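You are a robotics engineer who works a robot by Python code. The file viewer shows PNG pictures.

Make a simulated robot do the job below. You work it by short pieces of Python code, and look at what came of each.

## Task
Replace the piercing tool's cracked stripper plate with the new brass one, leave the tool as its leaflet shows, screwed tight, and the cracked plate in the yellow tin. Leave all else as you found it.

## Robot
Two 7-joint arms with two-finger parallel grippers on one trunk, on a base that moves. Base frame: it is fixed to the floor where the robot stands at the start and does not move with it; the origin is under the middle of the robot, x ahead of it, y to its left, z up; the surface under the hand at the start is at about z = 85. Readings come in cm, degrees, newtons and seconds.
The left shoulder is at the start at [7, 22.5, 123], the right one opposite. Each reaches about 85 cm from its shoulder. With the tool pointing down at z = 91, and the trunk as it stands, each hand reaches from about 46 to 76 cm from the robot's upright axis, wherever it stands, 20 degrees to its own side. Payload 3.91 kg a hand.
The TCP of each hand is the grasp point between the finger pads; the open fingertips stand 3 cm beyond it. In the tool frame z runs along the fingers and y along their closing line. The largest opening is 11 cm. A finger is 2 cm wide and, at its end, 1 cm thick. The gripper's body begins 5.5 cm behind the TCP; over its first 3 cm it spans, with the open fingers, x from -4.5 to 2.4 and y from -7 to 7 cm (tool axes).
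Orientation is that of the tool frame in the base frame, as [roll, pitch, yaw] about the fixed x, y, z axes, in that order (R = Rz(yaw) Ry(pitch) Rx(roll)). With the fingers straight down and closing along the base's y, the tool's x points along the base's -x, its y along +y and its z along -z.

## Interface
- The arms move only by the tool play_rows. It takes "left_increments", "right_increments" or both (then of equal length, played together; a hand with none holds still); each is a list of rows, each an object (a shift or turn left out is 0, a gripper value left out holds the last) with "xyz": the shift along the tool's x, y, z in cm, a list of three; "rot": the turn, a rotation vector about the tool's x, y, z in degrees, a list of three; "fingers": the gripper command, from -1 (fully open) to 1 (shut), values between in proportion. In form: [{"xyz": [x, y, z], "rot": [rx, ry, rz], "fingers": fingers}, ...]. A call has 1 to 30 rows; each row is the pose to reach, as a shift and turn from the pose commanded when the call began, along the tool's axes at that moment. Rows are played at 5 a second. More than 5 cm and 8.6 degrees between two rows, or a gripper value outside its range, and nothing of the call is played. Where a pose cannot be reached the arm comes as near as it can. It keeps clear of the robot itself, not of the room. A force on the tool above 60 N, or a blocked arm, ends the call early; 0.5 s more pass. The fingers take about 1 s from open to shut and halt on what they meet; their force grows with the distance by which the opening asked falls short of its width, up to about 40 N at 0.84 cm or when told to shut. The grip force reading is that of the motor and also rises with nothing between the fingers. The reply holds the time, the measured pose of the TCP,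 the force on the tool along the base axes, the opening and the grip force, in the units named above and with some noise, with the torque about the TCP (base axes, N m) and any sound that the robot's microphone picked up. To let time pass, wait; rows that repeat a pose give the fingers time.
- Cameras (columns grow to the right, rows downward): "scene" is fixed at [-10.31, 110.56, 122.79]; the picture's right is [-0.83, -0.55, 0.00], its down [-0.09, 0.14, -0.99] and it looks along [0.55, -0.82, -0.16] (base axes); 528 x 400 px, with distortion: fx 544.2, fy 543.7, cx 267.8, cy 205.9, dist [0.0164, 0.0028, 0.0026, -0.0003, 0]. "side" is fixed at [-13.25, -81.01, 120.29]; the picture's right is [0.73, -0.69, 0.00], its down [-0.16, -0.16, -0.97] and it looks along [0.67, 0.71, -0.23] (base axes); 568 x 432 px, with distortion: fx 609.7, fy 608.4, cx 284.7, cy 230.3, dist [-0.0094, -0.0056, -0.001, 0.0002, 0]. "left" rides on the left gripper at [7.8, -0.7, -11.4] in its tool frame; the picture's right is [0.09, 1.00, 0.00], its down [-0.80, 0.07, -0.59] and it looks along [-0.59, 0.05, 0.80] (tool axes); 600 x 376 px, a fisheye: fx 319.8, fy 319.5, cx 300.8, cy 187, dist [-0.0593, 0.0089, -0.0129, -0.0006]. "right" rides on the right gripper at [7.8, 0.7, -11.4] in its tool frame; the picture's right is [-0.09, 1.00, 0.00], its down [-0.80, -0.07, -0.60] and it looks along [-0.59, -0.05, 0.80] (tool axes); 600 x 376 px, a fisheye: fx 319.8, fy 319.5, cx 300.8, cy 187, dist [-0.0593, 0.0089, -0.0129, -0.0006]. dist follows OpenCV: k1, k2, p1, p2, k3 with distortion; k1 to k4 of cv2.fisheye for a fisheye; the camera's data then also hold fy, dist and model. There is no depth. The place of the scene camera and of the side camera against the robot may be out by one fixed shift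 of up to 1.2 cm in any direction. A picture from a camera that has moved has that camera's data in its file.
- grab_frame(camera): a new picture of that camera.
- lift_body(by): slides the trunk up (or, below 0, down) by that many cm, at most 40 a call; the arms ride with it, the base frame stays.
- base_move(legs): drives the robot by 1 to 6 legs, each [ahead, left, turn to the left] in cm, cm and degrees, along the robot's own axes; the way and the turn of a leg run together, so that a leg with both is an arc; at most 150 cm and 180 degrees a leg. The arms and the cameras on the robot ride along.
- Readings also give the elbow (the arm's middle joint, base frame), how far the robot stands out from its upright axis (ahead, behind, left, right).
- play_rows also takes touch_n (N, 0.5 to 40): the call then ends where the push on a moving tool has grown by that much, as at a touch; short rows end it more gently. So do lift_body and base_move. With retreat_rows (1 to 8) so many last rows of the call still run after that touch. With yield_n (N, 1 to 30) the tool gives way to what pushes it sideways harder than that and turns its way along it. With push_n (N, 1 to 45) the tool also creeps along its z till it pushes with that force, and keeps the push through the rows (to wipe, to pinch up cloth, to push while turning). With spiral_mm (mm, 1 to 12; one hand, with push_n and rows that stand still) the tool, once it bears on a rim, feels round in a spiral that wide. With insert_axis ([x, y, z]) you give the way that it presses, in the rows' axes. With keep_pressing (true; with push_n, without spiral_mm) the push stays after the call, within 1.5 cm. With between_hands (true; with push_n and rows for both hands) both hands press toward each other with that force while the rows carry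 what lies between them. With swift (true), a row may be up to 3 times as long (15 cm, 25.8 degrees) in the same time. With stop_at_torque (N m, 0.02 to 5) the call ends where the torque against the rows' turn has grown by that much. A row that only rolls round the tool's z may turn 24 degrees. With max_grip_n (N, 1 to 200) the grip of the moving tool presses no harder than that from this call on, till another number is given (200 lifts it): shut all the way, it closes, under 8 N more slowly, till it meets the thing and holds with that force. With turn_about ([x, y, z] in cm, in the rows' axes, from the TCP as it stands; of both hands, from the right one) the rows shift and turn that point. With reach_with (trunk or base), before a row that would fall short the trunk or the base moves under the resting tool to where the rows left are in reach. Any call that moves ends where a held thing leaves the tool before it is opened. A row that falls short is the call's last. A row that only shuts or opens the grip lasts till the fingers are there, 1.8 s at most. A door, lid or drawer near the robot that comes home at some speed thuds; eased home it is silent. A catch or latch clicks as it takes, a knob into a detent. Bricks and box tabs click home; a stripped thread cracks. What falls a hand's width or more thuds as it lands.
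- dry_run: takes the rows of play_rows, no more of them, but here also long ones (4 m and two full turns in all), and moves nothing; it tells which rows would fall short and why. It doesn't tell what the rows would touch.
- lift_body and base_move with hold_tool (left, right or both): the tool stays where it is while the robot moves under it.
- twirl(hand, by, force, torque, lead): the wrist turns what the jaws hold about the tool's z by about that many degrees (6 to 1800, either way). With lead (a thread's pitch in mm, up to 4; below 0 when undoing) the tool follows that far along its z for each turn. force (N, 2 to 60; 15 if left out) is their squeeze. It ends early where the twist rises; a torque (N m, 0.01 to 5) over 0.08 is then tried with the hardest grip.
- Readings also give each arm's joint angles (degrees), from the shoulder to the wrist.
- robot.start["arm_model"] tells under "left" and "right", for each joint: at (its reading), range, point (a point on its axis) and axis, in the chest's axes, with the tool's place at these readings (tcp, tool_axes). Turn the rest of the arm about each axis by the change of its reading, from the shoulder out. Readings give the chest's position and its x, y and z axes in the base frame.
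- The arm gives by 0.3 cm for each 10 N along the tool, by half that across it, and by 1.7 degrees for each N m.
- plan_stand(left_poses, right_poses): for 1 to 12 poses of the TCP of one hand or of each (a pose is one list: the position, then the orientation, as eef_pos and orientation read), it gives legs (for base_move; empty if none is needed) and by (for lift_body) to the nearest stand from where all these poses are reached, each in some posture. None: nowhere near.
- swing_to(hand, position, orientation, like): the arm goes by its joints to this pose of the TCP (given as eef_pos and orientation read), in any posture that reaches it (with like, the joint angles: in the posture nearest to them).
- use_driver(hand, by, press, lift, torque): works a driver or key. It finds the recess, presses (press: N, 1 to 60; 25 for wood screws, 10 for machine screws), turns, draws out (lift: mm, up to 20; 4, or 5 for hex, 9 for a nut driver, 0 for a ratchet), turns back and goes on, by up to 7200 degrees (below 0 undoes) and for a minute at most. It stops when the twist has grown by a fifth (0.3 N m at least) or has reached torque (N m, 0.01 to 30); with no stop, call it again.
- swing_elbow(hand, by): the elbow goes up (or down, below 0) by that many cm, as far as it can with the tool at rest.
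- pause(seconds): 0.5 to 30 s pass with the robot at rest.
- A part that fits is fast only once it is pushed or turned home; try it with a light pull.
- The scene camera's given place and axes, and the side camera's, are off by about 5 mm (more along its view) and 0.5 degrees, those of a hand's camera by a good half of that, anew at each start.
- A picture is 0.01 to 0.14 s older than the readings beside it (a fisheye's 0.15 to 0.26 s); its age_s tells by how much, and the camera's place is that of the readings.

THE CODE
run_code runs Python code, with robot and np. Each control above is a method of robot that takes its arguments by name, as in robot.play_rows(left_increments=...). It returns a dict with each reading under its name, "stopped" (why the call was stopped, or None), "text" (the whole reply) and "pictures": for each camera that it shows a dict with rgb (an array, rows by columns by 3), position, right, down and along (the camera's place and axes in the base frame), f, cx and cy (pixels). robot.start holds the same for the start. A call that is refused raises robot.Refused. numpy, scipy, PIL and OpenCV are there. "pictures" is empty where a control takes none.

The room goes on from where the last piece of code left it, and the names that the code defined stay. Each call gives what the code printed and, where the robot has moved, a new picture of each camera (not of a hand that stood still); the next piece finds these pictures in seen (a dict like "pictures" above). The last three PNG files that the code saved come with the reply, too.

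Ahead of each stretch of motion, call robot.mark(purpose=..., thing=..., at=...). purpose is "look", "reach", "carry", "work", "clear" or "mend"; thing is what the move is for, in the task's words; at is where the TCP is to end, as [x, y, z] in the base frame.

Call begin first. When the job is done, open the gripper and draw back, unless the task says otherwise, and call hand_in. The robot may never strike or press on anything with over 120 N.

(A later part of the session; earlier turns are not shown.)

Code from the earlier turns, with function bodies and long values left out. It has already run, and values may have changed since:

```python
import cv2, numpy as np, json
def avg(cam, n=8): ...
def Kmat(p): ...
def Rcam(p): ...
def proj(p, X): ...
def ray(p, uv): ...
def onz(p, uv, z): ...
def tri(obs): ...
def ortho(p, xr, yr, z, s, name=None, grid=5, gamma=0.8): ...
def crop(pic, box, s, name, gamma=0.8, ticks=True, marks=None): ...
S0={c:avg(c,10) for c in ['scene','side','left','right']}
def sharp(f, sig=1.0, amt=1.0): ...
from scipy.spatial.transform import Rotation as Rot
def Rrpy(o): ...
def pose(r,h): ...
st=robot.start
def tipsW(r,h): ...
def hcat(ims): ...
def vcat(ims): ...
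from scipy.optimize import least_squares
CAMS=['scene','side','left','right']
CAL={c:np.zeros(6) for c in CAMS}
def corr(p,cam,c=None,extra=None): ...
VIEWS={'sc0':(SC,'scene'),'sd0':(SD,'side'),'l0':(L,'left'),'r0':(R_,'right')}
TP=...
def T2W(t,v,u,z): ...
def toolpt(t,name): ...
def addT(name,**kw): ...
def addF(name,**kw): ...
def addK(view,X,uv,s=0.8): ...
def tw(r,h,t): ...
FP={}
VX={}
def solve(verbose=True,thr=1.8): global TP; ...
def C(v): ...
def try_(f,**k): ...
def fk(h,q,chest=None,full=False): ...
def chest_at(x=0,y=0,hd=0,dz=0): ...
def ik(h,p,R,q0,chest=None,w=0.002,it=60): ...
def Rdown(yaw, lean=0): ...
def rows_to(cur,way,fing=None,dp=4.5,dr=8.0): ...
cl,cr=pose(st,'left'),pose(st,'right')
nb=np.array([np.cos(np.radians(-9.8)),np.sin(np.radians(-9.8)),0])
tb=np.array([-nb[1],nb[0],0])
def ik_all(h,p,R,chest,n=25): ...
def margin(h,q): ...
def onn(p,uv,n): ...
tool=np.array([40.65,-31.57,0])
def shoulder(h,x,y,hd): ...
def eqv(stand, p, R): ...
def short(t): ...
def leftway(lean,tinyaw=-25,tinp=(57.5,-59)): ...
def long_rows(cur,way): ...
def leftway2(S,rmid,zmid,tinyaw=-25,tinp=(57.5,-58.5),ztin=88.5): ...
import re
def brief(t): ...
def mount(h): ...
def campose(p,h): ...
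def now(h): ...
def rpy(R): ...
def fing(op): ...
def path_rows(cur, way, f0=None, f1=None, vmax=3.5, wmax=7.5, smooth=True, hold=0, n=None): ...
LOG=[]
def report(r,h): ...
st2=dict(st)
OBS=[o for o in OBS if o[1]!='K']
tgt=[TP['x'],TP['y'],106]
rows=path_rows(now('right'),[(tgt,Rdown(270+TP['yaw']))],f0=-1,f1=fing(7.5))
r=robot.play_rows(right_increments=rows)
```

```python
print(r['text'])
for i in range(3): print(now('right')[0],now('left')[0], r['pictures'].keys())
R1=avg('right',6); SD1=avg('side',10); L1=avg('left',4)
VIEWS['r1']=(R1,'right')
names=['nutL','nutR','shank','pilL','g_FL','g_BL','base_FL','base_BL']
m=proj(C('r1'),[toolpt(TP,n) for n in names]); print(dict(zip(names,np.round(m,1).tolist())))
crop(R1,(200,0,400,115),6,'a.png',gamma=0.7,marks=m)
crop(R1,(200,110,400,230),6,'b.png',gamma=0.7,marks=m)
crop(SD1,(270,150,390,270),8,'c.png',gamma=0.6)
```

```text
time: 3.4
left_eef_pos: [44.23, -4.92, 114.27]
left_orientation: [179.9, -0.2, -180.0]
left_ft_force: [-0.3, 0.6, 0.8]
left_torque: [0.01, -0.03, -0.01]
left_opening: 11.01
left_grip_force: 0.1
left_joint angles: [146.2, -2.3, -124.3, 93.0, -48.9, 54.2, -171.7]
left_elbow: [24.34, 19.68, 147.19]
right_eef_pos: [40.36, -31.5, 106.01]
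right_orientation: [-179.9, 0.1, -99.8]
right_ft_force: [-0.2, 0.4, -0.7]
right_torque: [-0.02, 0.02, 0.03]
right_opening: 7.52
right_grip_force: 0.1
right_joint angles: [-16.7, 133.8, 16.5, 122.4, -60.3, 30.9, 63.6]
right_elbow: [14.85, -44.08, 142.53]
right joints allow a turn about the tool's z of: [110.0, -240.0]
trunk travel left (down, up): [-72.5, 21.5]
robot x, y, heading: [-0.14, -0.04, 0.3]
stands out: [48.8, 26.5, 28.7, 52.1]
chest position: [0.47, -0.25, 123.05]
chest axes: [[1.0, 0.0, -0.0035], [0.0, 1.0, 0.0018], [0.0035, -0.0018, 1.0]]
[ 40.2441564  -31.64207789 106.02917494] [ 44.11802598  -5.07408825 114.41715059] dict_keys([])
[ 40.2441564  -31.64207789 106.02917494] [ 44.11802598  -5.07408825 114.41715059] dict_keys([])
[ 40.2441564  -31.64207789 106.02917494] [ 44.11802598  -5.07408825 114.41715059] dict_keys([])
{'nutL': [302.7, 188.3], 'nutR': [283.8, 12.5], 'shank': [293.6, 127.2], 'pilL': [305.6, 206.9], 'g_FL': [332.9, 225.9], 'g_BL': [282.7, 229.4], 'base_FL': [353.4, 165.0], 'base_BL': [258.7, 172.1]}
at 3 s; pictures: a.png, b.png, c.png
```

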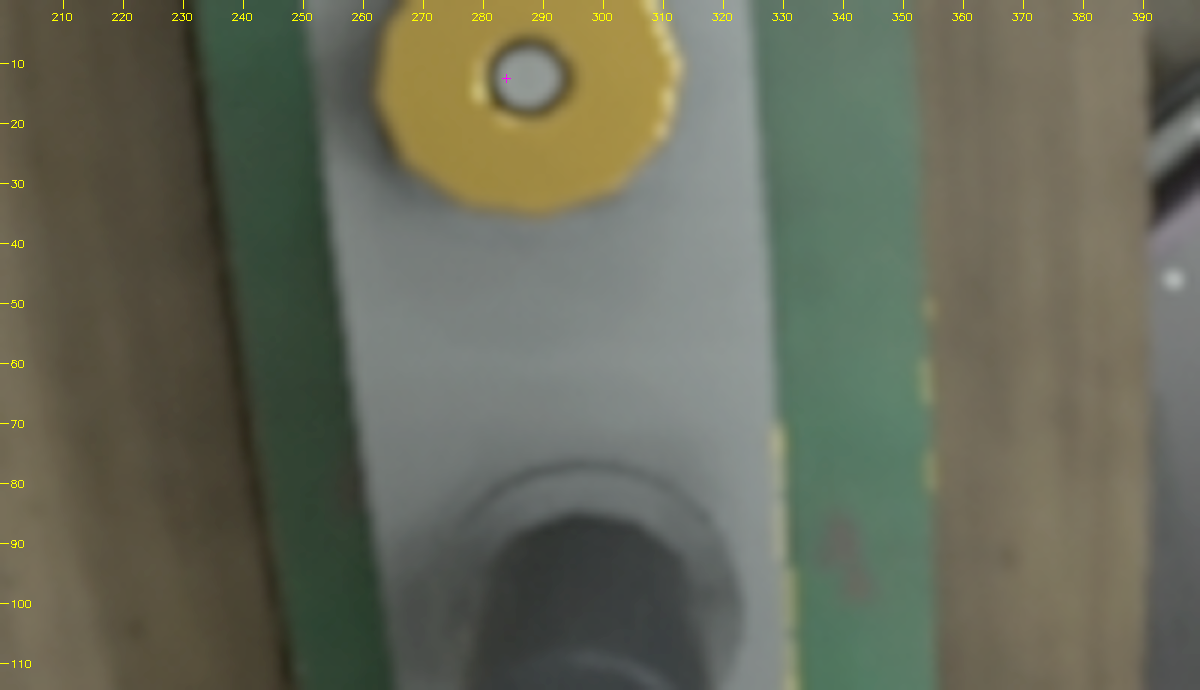

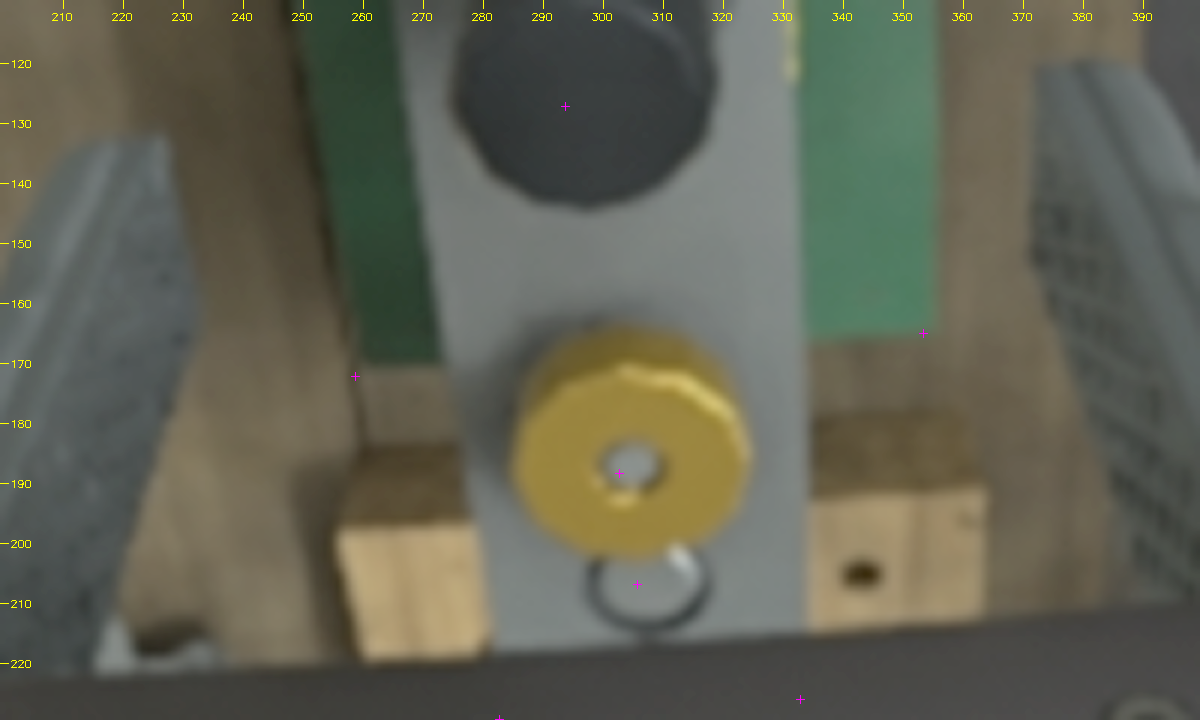

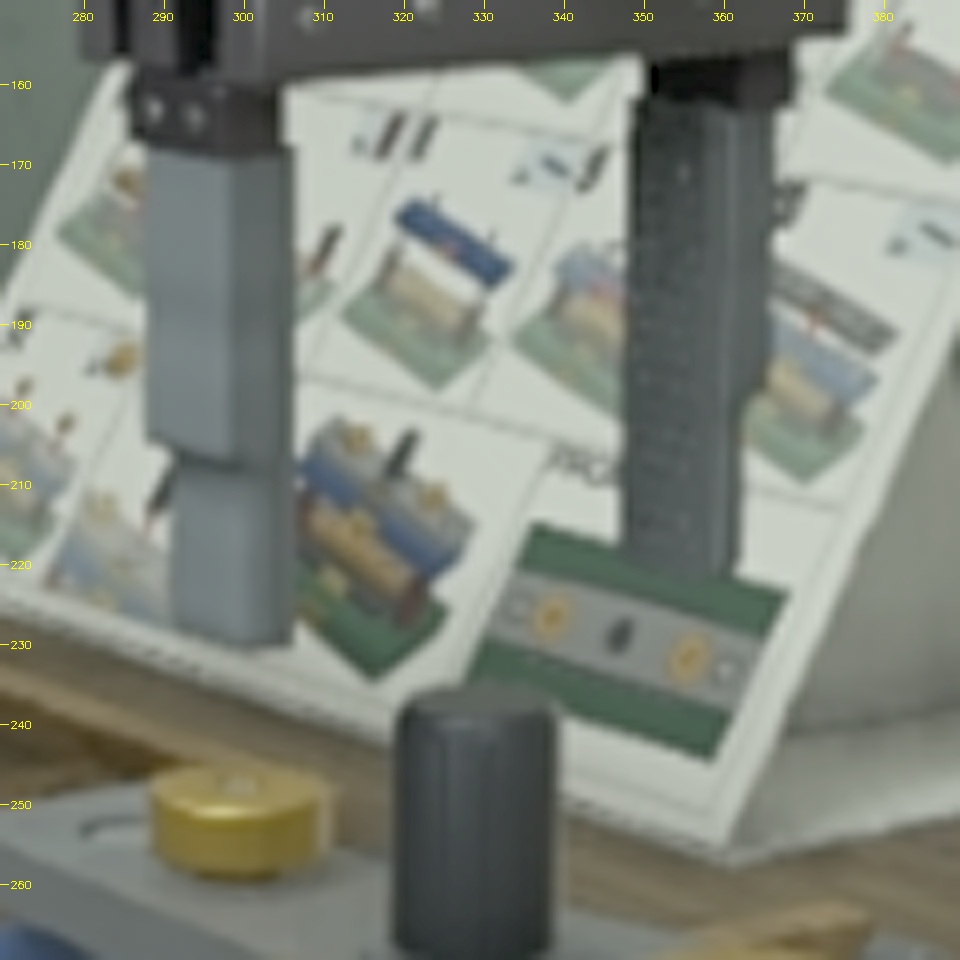

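```python
def addFing(view,h,d):
    p,R=campose(VIEWS[view][0],h)
    for t,uv in d.items(): addK(view,p+R@np.array(t),uv,0.8)
addT('nutR',r1=(287.6,12.5)); addT('nutL',r1=(304.8,187.2)); addT('shank',r1=(296.8,126.5)); addT('pilL',r1=(307.7,206.3)); addT('base_FL',r1=(355.5,164.3)); addT('base_BL',r1=(260.3,170.3))
addFing('r1','right',{(1,-3.76,3):(227.3,132),(-1,-3.76,3):(233.3,162),(1,3.76,3):(371.7,120.5),(-1,3.76,3):(371.3,153)})
addF('blkFR',r1=(363.8,191),sd0=(226,313)); addF('blkBR',r1=(255.8,197.5))
OBS=[o for o in OBS if not(o[1]=='F' and o[2]=='blkBR')]
p,R=now('right')
VIEWS['sd1']=(SD1,'side')
for t,uv in {(1,3.76,3):(306,230),(-1,-3.76,3):(347,218.7),(1,-3.76,3):(357,221.7)}.items(): addK('sd1',p+R@np.array(t),uv,1.0)
import inspect
VSIG=[0.08,0.08]
src_solve=None
def solve(verbose=True,thr=1.8):
    global TP
    tk=list(TP); fn=sorted({o[2] for o in OBS if o[1]=='F'}); vs=[v for v in VIEWS if VIEWS[v][1] in('left','right')]
    for n in fn:
        if n not in FP: FP[n]=tri([(corr(*VIEWS[o[0]]),o[3]) for o in OBS if o[1]=='F' and o[2]==n])[0]
    x0=np.r_[np.concatenate([CAL[c] for c in CAMS]),np.zeros(3),[TP[k] for k in tk],np.concatenate([FP[n] for n in fn]),np.concatenate([VX.get(v,np.zeros(6)) for v in vs])]
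    tp0=np.array([TP[k] for k in tk])
    def unpack(x):
        cal={c:x[6*i:6*i+6] for i,c in enumerate(CAMS)}; sh=x[24:27]; t=dict(zip(tk,x[27:27+len(tk)])); i0=27+len(tk)
        f={n:x[i0+3*i:i0+3*i+3] for i,n in enumerate(fn)}; i0+=3*len(fn)
        e={v:x[i0+6*i:i0+6*i+6] for i,v in enumerate(vs)}
        return cal,sh,t,f,e
    def res(x,det=False):
        cal,sh,t,f,e=unpack(x); r=[]; D=[]
        for v,(p,cam) in VIEWS.items():
          for own in (False,True):   # a hand's own fingers do not depend on where the hand is
            ob=[o for o in OBS if o[0]==v and (o[1]=='K' and cam in('left','right'))==own]
            if not ob: continue
            q=corr(p,cam,cal[cam],None if own else e.get(v))
            X=np.array([toolpt(t,o[2]) if o[1]=='T' else f[o[2]] if o[1]=='F' else o[2] for o in ob])
            d=proj(q,X)-np.array([o[3] for o in ob])
            r.append((d/np.array([o[4] for o in ob])[:,None]).ravel())
            if det: D+=[(o[0],o[2],np.round(dd,1)) for o,dd in zip(ob,d)]
        if det: return D
        for c in CAMS:
            if c in('scene','side'):
                w=cal[c][:3]-Rcam(S0[c])@sh; r.append(w/np.array([.4,.4,.8])); r.append(cal[c][3:]/0.4)
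            else: r.append(cal[c][:3]/0.25); r.append(cal[c][3:]/0.3)
        r.append(sh/0.7); r.append((x[27:27+len(tk)]-tp0)/3)
        for v in vs: r.append(e[v][:3]/VSIG[0]); r.append(e[v][3:]/VSIG[1])
        return np.concatenate(r)
    s=least_squares(res,x0,loss='soft_l1',f_scale=1.5)
    cal,sh,t,f,e=unpack(s.x); CAL.update(cal); TP=t; FP.update(f); VX.update(e)
    cov=np.linalg.inv(s.jac.T@s.jac); sd=np.sqrt(np.diag(cov))
    if verbose:
        for c in CAMS: print(c,np.round(cal[c],2))
        print({k:round(t[k],2) for i,k in enumerate(tk)})
        print({v:np.round(e[v][:3]@Rcam(VIEWS[v][0]),2).tolist() for v in vs})
        D=res(s.x,True); print('rms',np.sqrt(np.mean([d[2]**2 for d in D]))); print([d for d in D if np.abs(d[2]).max()>thr])
solve()
def intool(pic,h,uv,zt=None,zw=None):
    # pixel -> point in the tool frame, on a plane of tool z (zt) or of base z (zw)
    q=corr(pic,h); p,R=campose(pic,h)
    if zw is not None: return (onz(q,uv,zw)-p)@R
    d=ray(q,uv)@R; o=(q['position']-p)@R
    return o+d*((zt-o[2])/d[:,2])[:,None]
print('nuts',intool(R1,'right',[(287.6,12.5),(304.8,187.2)],zw=TP['zn']))
print('shank',intool(R1,'right',[(296.8,126.5)],zw=TP['zs']))
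print('edges',intool(R1,'right',[(252.7,10),(259.3,70),(269.3,140),(281.5,215),(325,10),(328.3,60),(333,140),(334,210)],zw=TP['zg']))
print('fingers',intool(R1,'right',[(227.3,132),(233.3,162),(371.7,120.5),(371.3,153)],zt=3))
```

```text
scene [-0.33  0.11 -0.55 -0.25  0.   -0.28]
side [-0.02  0.66  0.27 -0.25 -0.19  0.31]
left [ 0.05 -0.24 -0.01 -0.09  0.07  0.05]
right [-0.01  0.09 -0.35 -0.    0.13  0.12]
{'x': 40.53, 'y': -31.73, 'yaw': -9.79, 'z0': 85.02, 'zb': 87.4, 'bl': 11.94, 'bw': 5.45, 'gl': 11.97, 'gw': 2.26, 'zg': 97.08, 'zgb': 95.91, 'zbt': 94.98, 'zbb': 93.43, 'nut': 6.39, 'zn': 98.58, 'zs': 101.33, 'pil': 9.57, 'zp': 97.02, 'dl': 7.26, 'dw': 2.72, 'zd': 88.88, 'sl': 7.26, 'sw': 1.95, 'zsb': 89.76, 'zst': 90.67, 'dow': 6.11, 'zdow': 91.92}
{'l0': [-0.04, -0.0, 0.05], 'r0': [-0.02, 0.12, 0.06], 'r1': [0.1, 0.0, 0.04]}
rms 0.4940720016932177
[]
nuts [[ 6.44459645 -0.15896944  7.44952802]
 [-6.27524725 -0.20397917  7.44764916]]
shank [[ 0.0856848  -0.18222652  4.70162001]]
edges [[  6.7881413   -2.39872028   8.95293175]
 [  2.5573854   -2.49300829   8.95234625]
 [ -2.85150454  -2.52005687   8.95155123]
 [-10.1971013   -2.51970749   8.95045311]
 [  6.31152957   2.12980446   8.95060895]
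 [  2.83299908   2.10974967   8.95009899]
 [ -3.2661321    2.13903972   8.94917278]
 [-10.03903924   2.02507128   8.9482171 ]]
fingers [[ 0.97467803 -3.74338695  3.        ]
 [-0.89607559 -3.78699425  3.        ]
 [ 0.96907527  3.77383569  3.        ]
 [-0.99192304  3.79629751  3.        ]]
at 3 s; pictures: none, as the robot has not moved
```

```python
p,R=now('right')
tgt=p+R@np.array([0.08,-0.19,0]); tgt[2]=96.6
rows=path_rows((p,R),[(tgt,R@Rot.from_euler('z',0.15,degrees=True).as_matrix())],vmax=2.2)
r=robot.play_rows(right_increments=rows); report(r,'right'); print(tgt)
R2=avg('right',4); SD2=avg('side',6)
crop(R2,(180,0,420,230),4,'a.png',gamma=0.7)
crop(SD2,(250,200,420,380),6,'b.png',gamma=0.6)
```

```text
stopped: None | t 5.0 | cam tcp [ 40.6  -31.71  96.65] [-179.98   -0.03  -99.8 ] | read [40.58, -31.59, 96.66] [-179.9, 0.1, -99.8]
  F [-0.2, -0.4, -0.4] T [-0.01, -0.02, -0.01] open 7.52 grip 0.0 q [-32.3, 132.4, 15.3, 121.1, -51.1, 17.6, 65.2]
   ["right joints allow a turn about the tool's z of: [110.0, -240.0]"]
[ 40.41778591 -31.75322097  96.6       ]
at 5 s; pictures: scene, right, side, a.png, b.png
```

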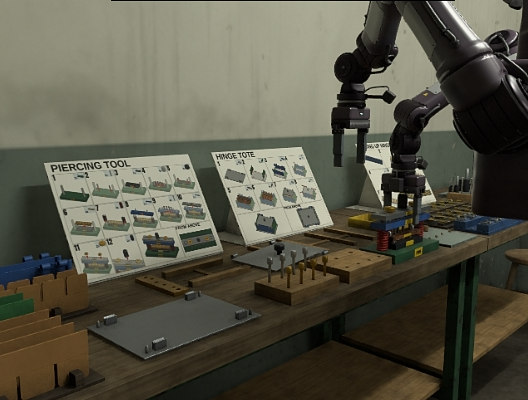

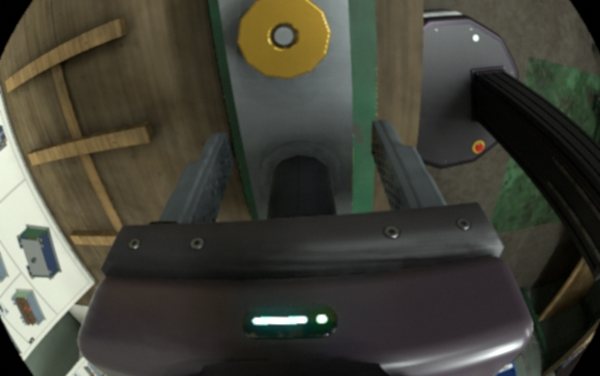

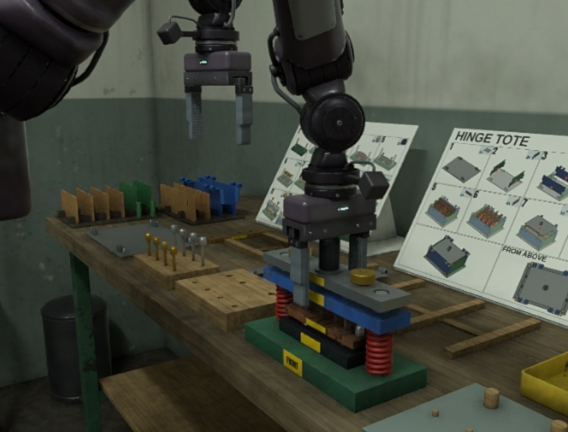

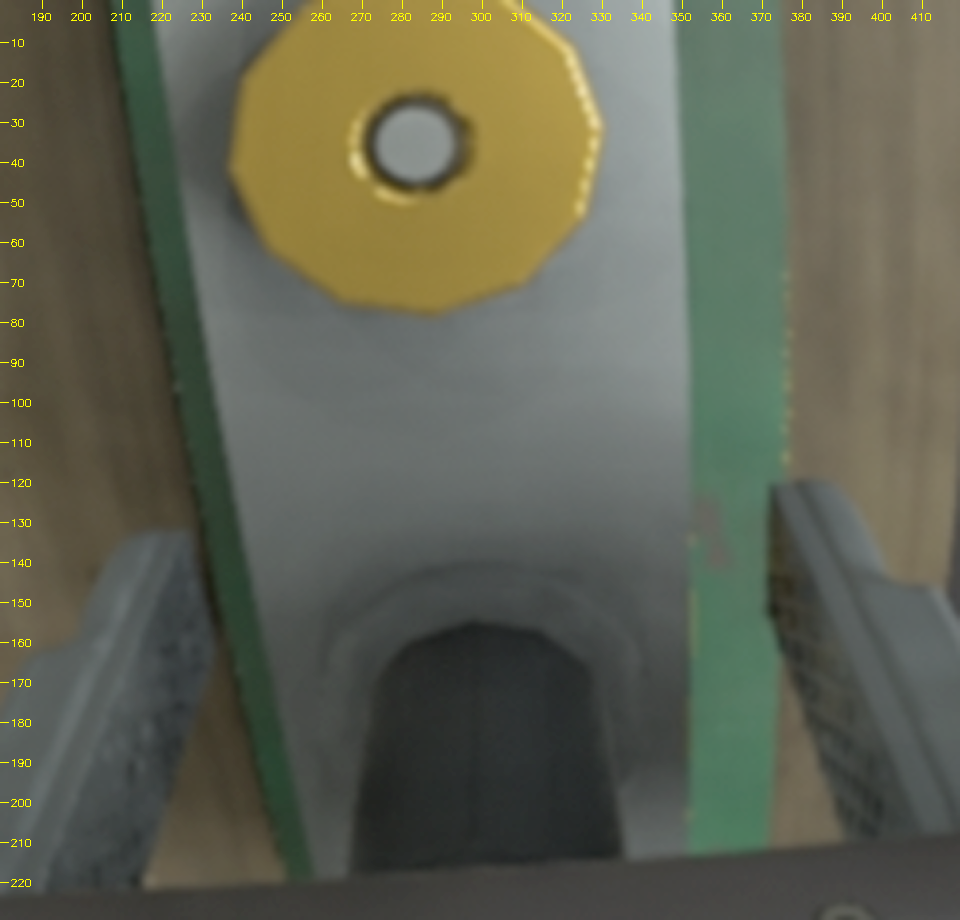

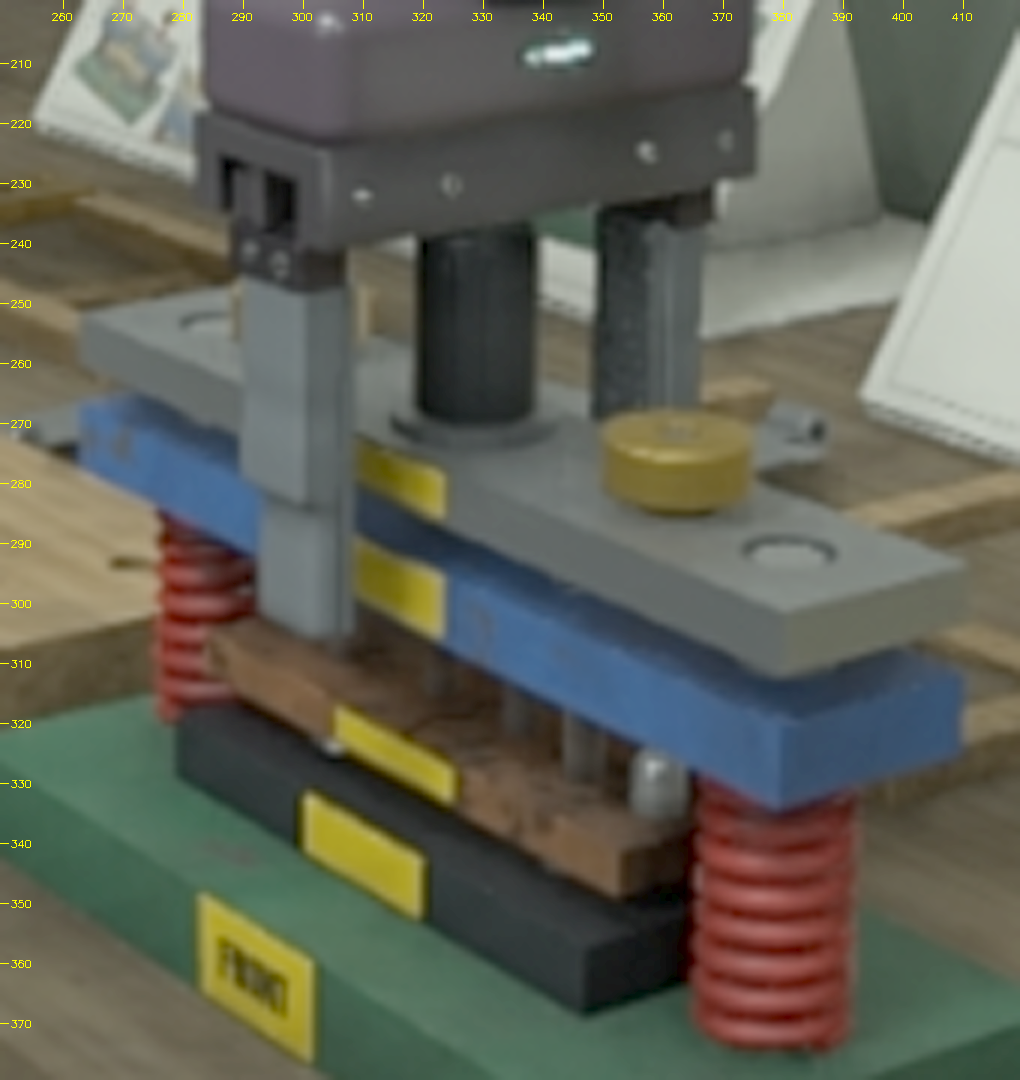

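```python
def edge_pts(pic,segs,half=5,sign=0,ch=None):
    # sub-pixel edge along each (x, y) start, scanning in x
    g=pic['f32'].mean(2) if ch is None else pic['f32']@np.array(ch,float); out=[]
    for x,y in segs:
        x=int(round(x)); pr=g[y-1:y+2,x-half:x+half+1].mean(0); d=np.gradient(pr); d=np.abs(d) if sign==0 else sign*d
        i=int(np.argmax(d[1:-1]))+1; lo,hi=max(0,i-2),min(len(d),i+3); w=np.clip(d[lo:hi]-0.3*d[i],0,None)
        out.append((x-half+(np.arange(lo,hi)*w).sum()/w.sum(),y))
    return np.array(out)
eL=edge_pts(R2,[(219,8),(224,45),(231,85),(238,120),(246,160),(255,205)],sign=1); eR=edge_pts(R2,[(348,8),(350,45),(351,85),(352,120),(352,190)],sign=-1,ch=[1,0,0])
print(eL,eR)
print(intool(R2,'right',eL,zw=TP['zg'])); print(intool(R2,'right',eR,zw=TP['zg']))
print(intool(R2,'right',[(283.8,35.3)],zw=TP['zn']))
```

```text
[[218.73425425   8.        ]
 [224.24073626  45.        ]
 [231.03875055  85.        ]
 [237.58479179 120.        ]
 [245.24234773 160.        ]
 [255.07774016 205.        ]] [[348.17915493   8.        ]
 [350.02574665  45.        ]
 [351.67473118  85.        ]
 [352.23533619 120.        ]
 [355.26744186 190.        ]]
[[ 7.60656005 -2.18665976 -0.42760358]
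 [ 6.15618207 -2.19230319 -0.42840451]
 [ 4.55457789 -2.19347535 -0.42929063]
 [ 3.07083467 -2.19296912 -0.43011208]
 [ 1.20694228 -2.21076048 -0.43113786]
 [-1.2527875  -2.21296219 -0.43249862]]
[[ 7.09734203  2.28434834 -0.42937049]
 [ 5.68970835  2.27639054 -0.43014699]
 [ 4.12144202  2.28069264 -0.43101648]
 [ 2.65789498  2.27204753 -0.4318237 ]
 [-0.79282224  2.40609966 -0.43377825]]
[[ 6.4479685   0.06773023 -1.93123257]]
at 5 s; pictures: none, as the robot has not moved
```

```python
r=robot.play_rows(right_increments=[{'fingers':1}]); report(r,'right')
GRASP_UP=pose(r,'right'); 
```

```text
stopped: None | t 6.3 | cam tcp [ 40.58 -31.63  96.55] [ 179.92    0.19 -100.08] | read [40.66, -31.57, 96.69] [179.8, 0.3, -100.0]
  F [-1.9, 1.0, 1.3] T [-0.08, 0.01, 0.0] open 4.57 grip 40.0 q [-32.4, 132.4, 15.3, 121.1, -51.2, 17.7, 65.4]
   ["right joints allow a turn about the tool's z of: [110.0, -240.0]"]
at 6 s; pictures: scene, right, side
```

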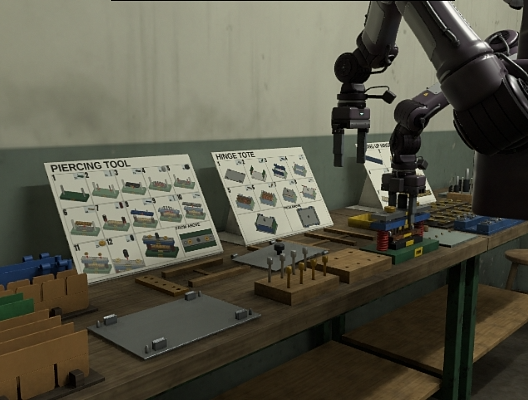

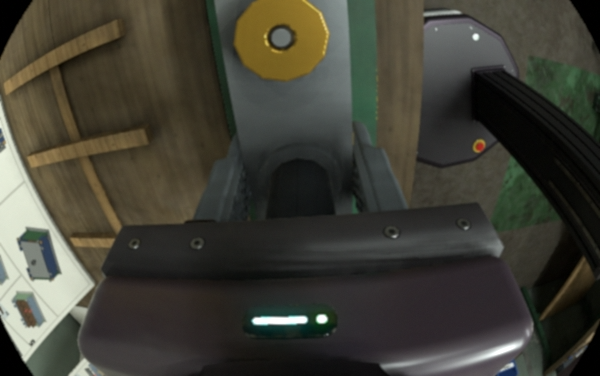

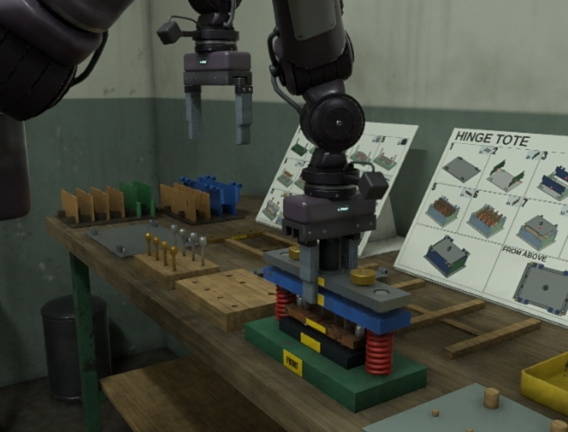

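```python
R3=avg('right',4)
robot.mark(purpose='carry',thing="piercing tool's upper half",at=[40.6,-31.6,104.5])
rows=[{'xyz':[0,0,-z]} for z in (0.2,0.5,0.9,1.3,1.6,1.8)]
r=robot.play_rows(right_increments=rows,touch_n=30); report(r,'right')
SD3=avg('side',6)
crop(SD3,(240,200,435,420),5,'b.png',gamma=0.6)
```

```text
stopped: None | t 8.0 | cam tcp [ 40.46 -31.8   98.48] [179.64   0.2  -99.98] | read [40.78, -31.63, 98.54] [179.7, 0.4, -100.0]
  F [-0.9, 2.6, -26.0] T [-0.02, 0.02, -0.01] open 4.57 grip 40.1 q [-28.6, 132.1, 15.3, 122.0, -53.3, 20.3, 65.3]
   ["right joints allow a turn about the tool's z of: [110.0, -240.0]"]
at 8 s; pictures: scene, right, side, b.png
```

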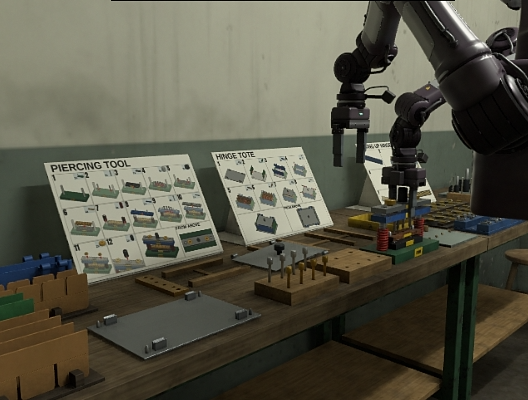

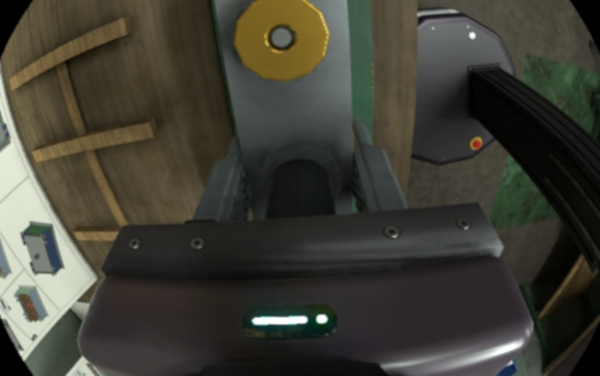

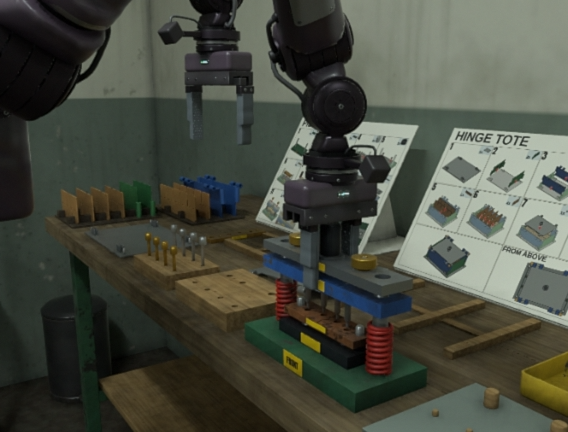

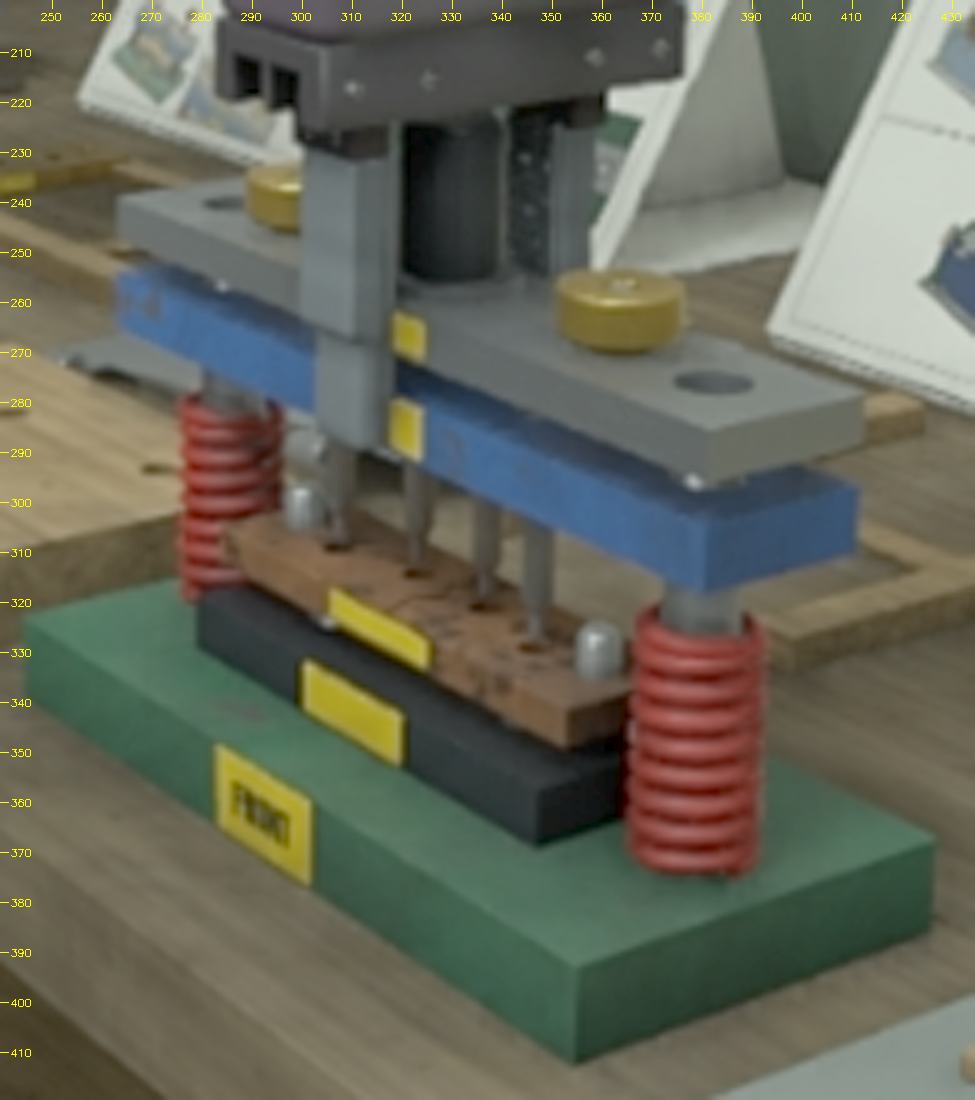

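```python
R4=avg('right',4); POSE4=pose(r,'right')
rows=[{'xyz':[0,0,-z]} for z in (0.4,0.9,1.4,1.9,2.3,2.6)]
r=robot.play_rows(right_increments=rows,touch_n=12); report(r,'right')
SD5=avg('side',12); R5=avg('right',8); SC5=avg('scene',12); POSE5=pose(r,'right'); Q5=r['right_joint angles']; r5=r
crop(SD5,(240,200,435,420),5,'b.png',gamma=0.6)
crop(SC5,(350,165,450,275),9,'c.png',gamma=0.6)
```

```text
stopped: None | t 10.1 | cam tcp [ 40.59 -31.84 101.07] [ 179.72    0.07 -100.1 ] | read [40.6, -31.52, 101.08] [179.7, 0.3, -100.0]
  F [0.7, 1.2, -27.0] T [0.02, -0.01, -0.01] open 4.57 grip 39.7 q [-24.2, 132.4, 15.9, 122.7, -56.0, 23.7, 65.3]
   ["right joints allow a turn about the tool's z of: [110.0, -240.0]"]
at 10 s; pictures: scene, right, side, b.png, c.png
```

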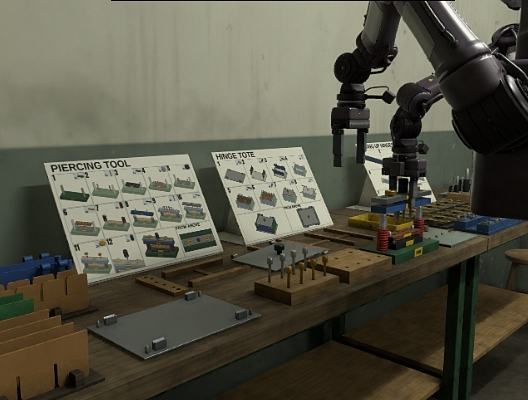

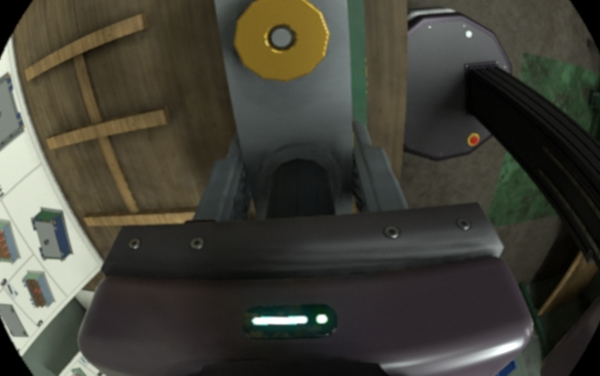

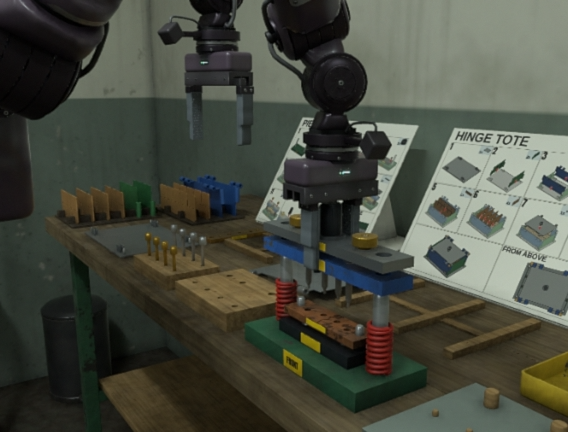

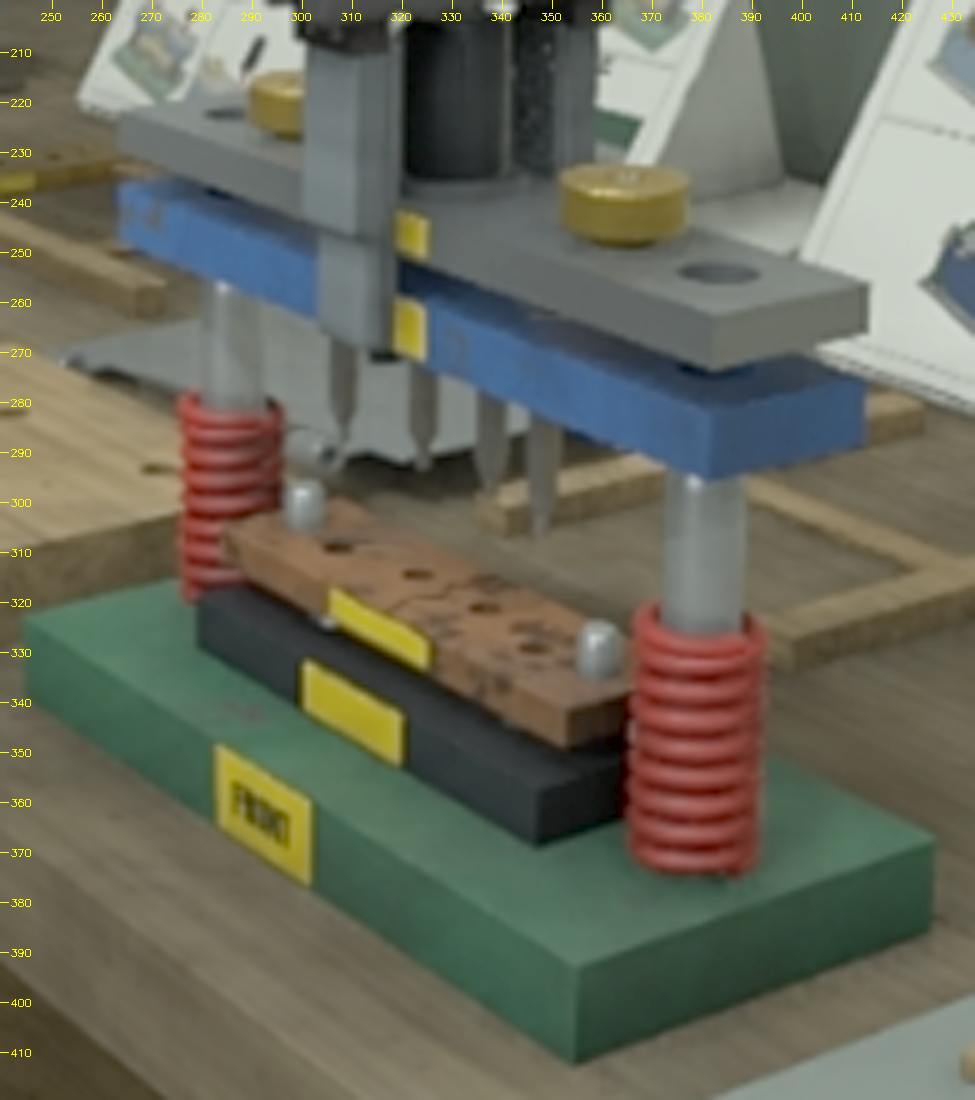

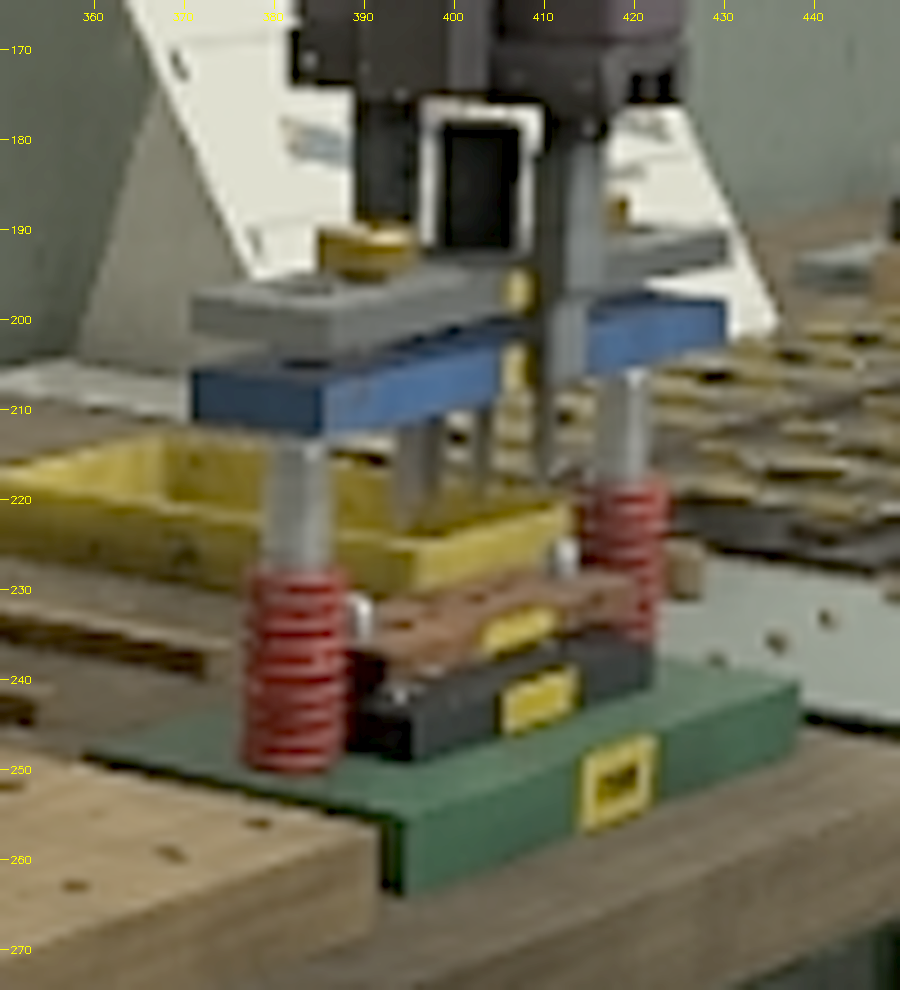

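```python
cl=pose(r,'left')
res_={}
for n in (10,11.5,13):
  for hd in (-30,-33,-36,-39):
    line=[]
    for t in (-26,-24,-22,-20):
        b=n*nb+t*tb; S=(b[0],b[1],hd,5.5)
        way=[eqv(S,*w) for w in leftway2(S,51,96,tinyaw=-15,tinp=(58,-60),ztin=88.4)]
        tx=try_(robot.dry_run,left_increments=long_rows(cl,way))
        m=re.search(r'short: row ([\d, ]+)\(',tx); line.append('ok' if 'every row' in tx else m.group(1) if m else tx)
    print(n,hd,line)
```

```text
10 -30 ['5, 10, 11, 12, 13 ', '4, 5, 6, 13 ', '4, 5, 6 ', '4, 5, 6, 7 ']
10 -33 ['11, 12 ', '5 ', '4, 5, 6 ', '4, 5, 6 ']
10 -36 ['11, 12 ', 'ok', '5 ', '4, 5, 6 ']
10 -39 ['11, 12 ', 'ok', 'ok', '5 ']
11.5 -30 ['11, 13 ', '4, 5, 6 ', '4, 5, 6 ', '4, 5, 6, 7 ']
11.5 -33 ['11 ', 'ok', '4, 5, 6 ', '4, 5, 6 ']
11.5 -36 ['11 ', 'ok', 'ok', '4, 5, 6 ']
11.5 -39 ['1, 2, 3, 11, 15 ', 'ok', 'ok', 'ok']
13 -30 ['ok', '5 ', '4, 5, 6 ', '4, 5, 6 ']
13 -33 ['ok', 'ok', '5 ', '4, 5, 6 ']
13 -36 ['1, 2, 3, 15 ', 'ok', 'ok', '5 ']
13 -39 ['1, 2, 3, 15, 16 ', '1, 2, 3, 15 ', 'ok', 'ok']
at 10 s; pictures: scene, side
```

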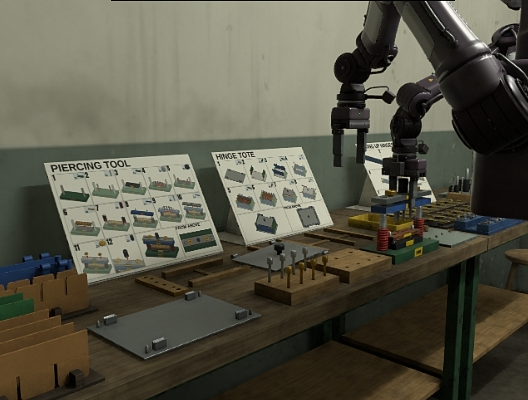

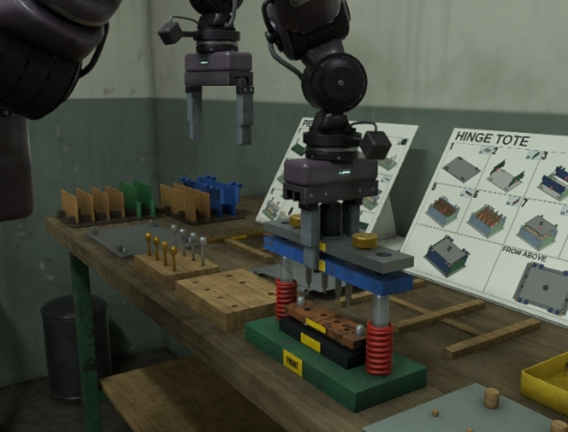

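```python
robot.mark(purpose='carry',thing="piercing tool's upper half",at=[21,-75,106.6])
r=robot.lift_body(by=5.5); report(r,'right'); r6=r; POSE6=pose(r,'right')
SD6=avg('side',10); R6=avg('right',6); SC6=avg('scene',10); L6=avg('left',4)
crop(SD6,(240,180,435,400),5,'b.png',gamma=0.6)
print(r['robot x, y, heading'],r['chest position'],r['chest axes'],r['left_eef_pos'])
```

```text
stopped: None | t 11.4 | cam tcp [ 40.53 -31.74 106.47] [ 179.82    0.16 -100.01] | read [40.7, -31.63, 106.48] [179.7, 0.3, -100.0]
  F [0.7, -0.4, -26.4] T [0.01, 0.02, -0.01] open 4.57 grip 40.1 q [-24.1, 132.3, 15.8, 122.6, -56.2, 23.8, 65.1]
[-0.14, -0.04, 0.3] [0.87, -0.48, 128.3] [[1.0, 0.0, -0.0065], [0.0, 1.0, 0.0038], [0.0065, -0.0038, 1.0]] [44.29, -5.06, 119.72]
at 12 s; pictures: scene, right, left, side, b.png
```

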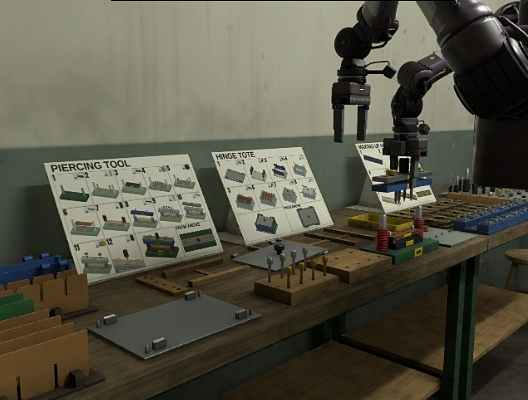

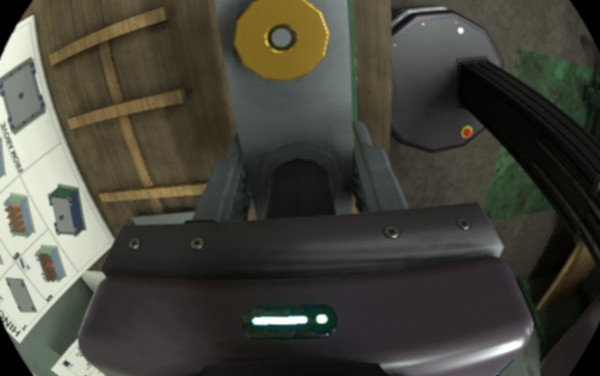

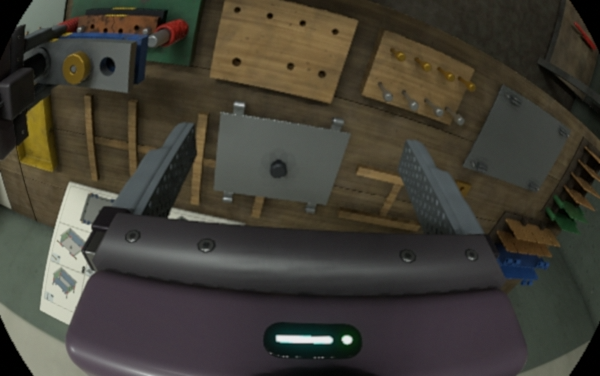

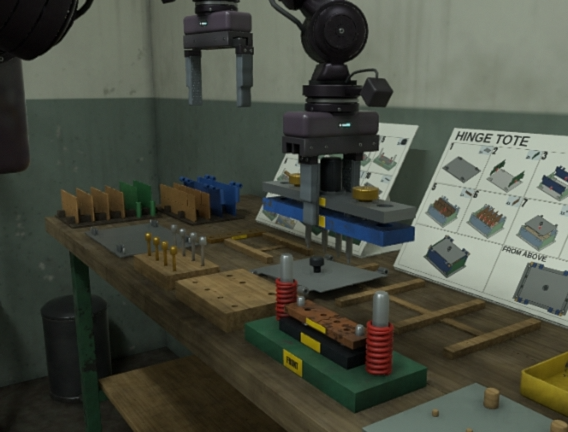

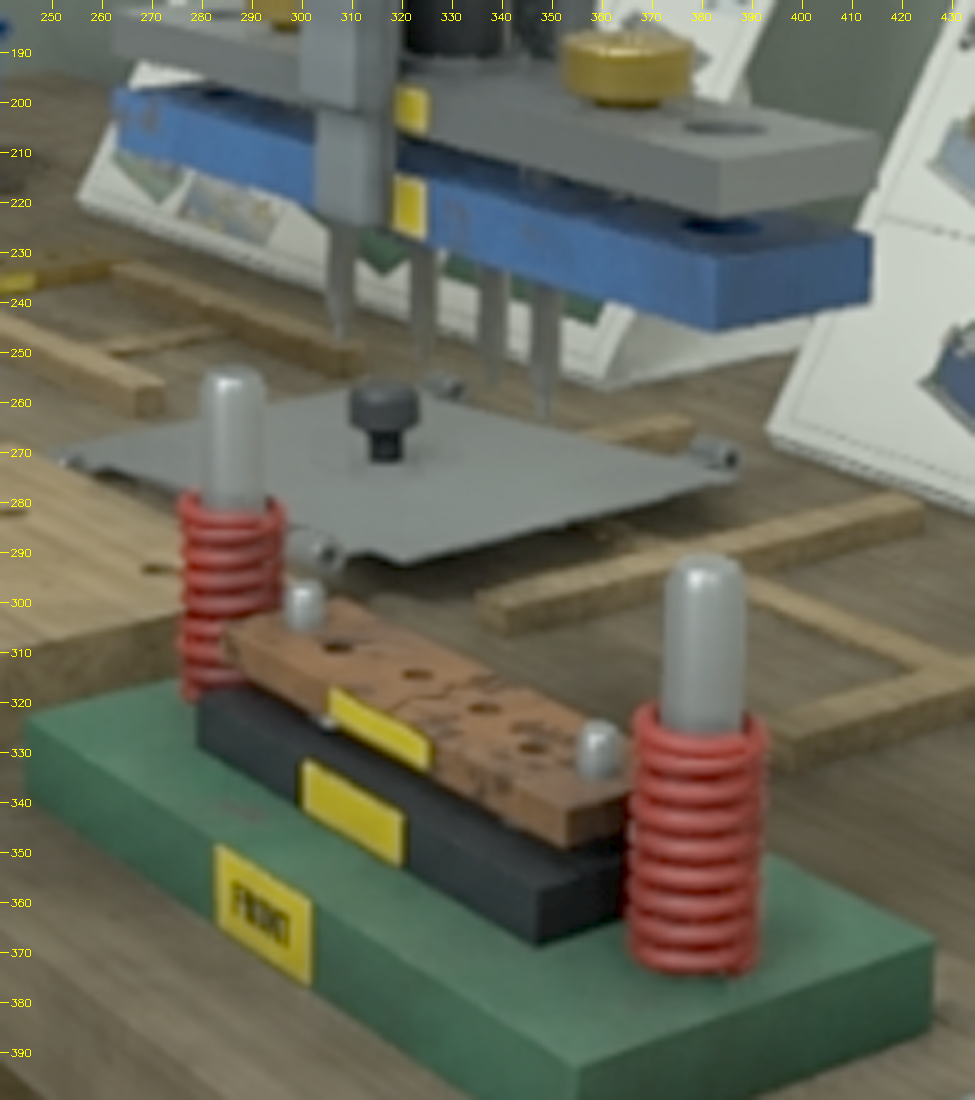

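```python
q=corr(SD6,'side'); n0=np.array([TP['x'],TP['y'],0])@nb
tipz=onn(q,[(348.5,264),(307.5,249)],n0-0.3); print(tipz, onn(q,[(381,291.8),(286.3,253.8)],n0))
assert tipz[:,2].min()>98.3
def arc_leg(dx,dy,dth):
    th=np.radians(dth)
    V=np.eye(2) if abs(th)<1e-6 else np.array([[np.sin(th),-(1-np.cos(th))],[1-np.cos(th),np.sin(th)]])/th
    v=np.linalg.solve(V,[dx,dy]); return [float(v[0]),float(v[1]),float(dth)]
b=11.7*nb-23*tb; leg=arc_leg(b[0],b[1],-37); print(b,leg)
r=robot.base_move(legs=[leg]); report(r,'right'); print(r['text']); r7=r
```

```text
[[ 39.51949949 -35.8374239   99.04269063]
 [ 40.93026178 -27.66998137  99.03559571]] [[ 38.89796876 -41.19823684  97.06491937]
 [ 42.14386841 -22.40648216  97.10775505]]
[  7.61445393 -24.65583281   0.        ] [15.309001600023691, -21.33438400731023, -37.0]
stopped: None | t 14.3 | cam tcp [ 21.86 -74.58 106.61] [ 179.95   -0.08 -136.6 ] | read [21.86, -74.84, 106.44] [179.9, 0.2, -136.7]
  F [-0.7, 0.3, -27.3] T [0.03, -0.02, -0.03] open 4.57 grip 39.9 q [-24.0, 132.3, 15.9, 122.8, -56.3, 23.6, 65.3]
time: 14.3
left_eef_pos: [40.36, -55.78, 119.66]
left_orientation: [179.7, -0.2, 143.5]
left_ft_force: [0.1, -0.1, -0.1]
left_torque: [-0.01, 0.01, 0.03]
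left_opening: 11.01
left_grip_force: 0.0
left_joint angles: [146.6, -2.0, -124.2, 93.5, -48.8, 54.2, -171.6]
left_elbow: [39.25, -23.73, 152.68]
right_eef_pos: [21.86, -74.84, 106.44]
right_orientation: [179.9, 0.2, -136.7]
right_ft_force: [-0.7, 0.3, -27.3]
right_torque: [0.03, -0.02, -0.03]
right_opening: 4.57
right_grip_force: 39.9
right_joint angles: [-24.0, 132.3, 15.9, 122.8, -56.3, 23.6, 65.3]
right_elbow: [-4.67, -70.74, 146.42]
trunk travel left (down, up): [-77.9, 16.1]
robot x, y, heading: [8.31, -24.65, -36.7]
stands out: [48.9, 26.5, 28.2, 53.1]
chest position: [8.28, -25.89, 128.32]
chest axes: [[0.8033, -0.5956, -0.0062], [0.5956, 0.8033, 0.0052], [0.0019, -0.0079, 1.0]]
at 15 s; pictures: scene, right, left, side
```

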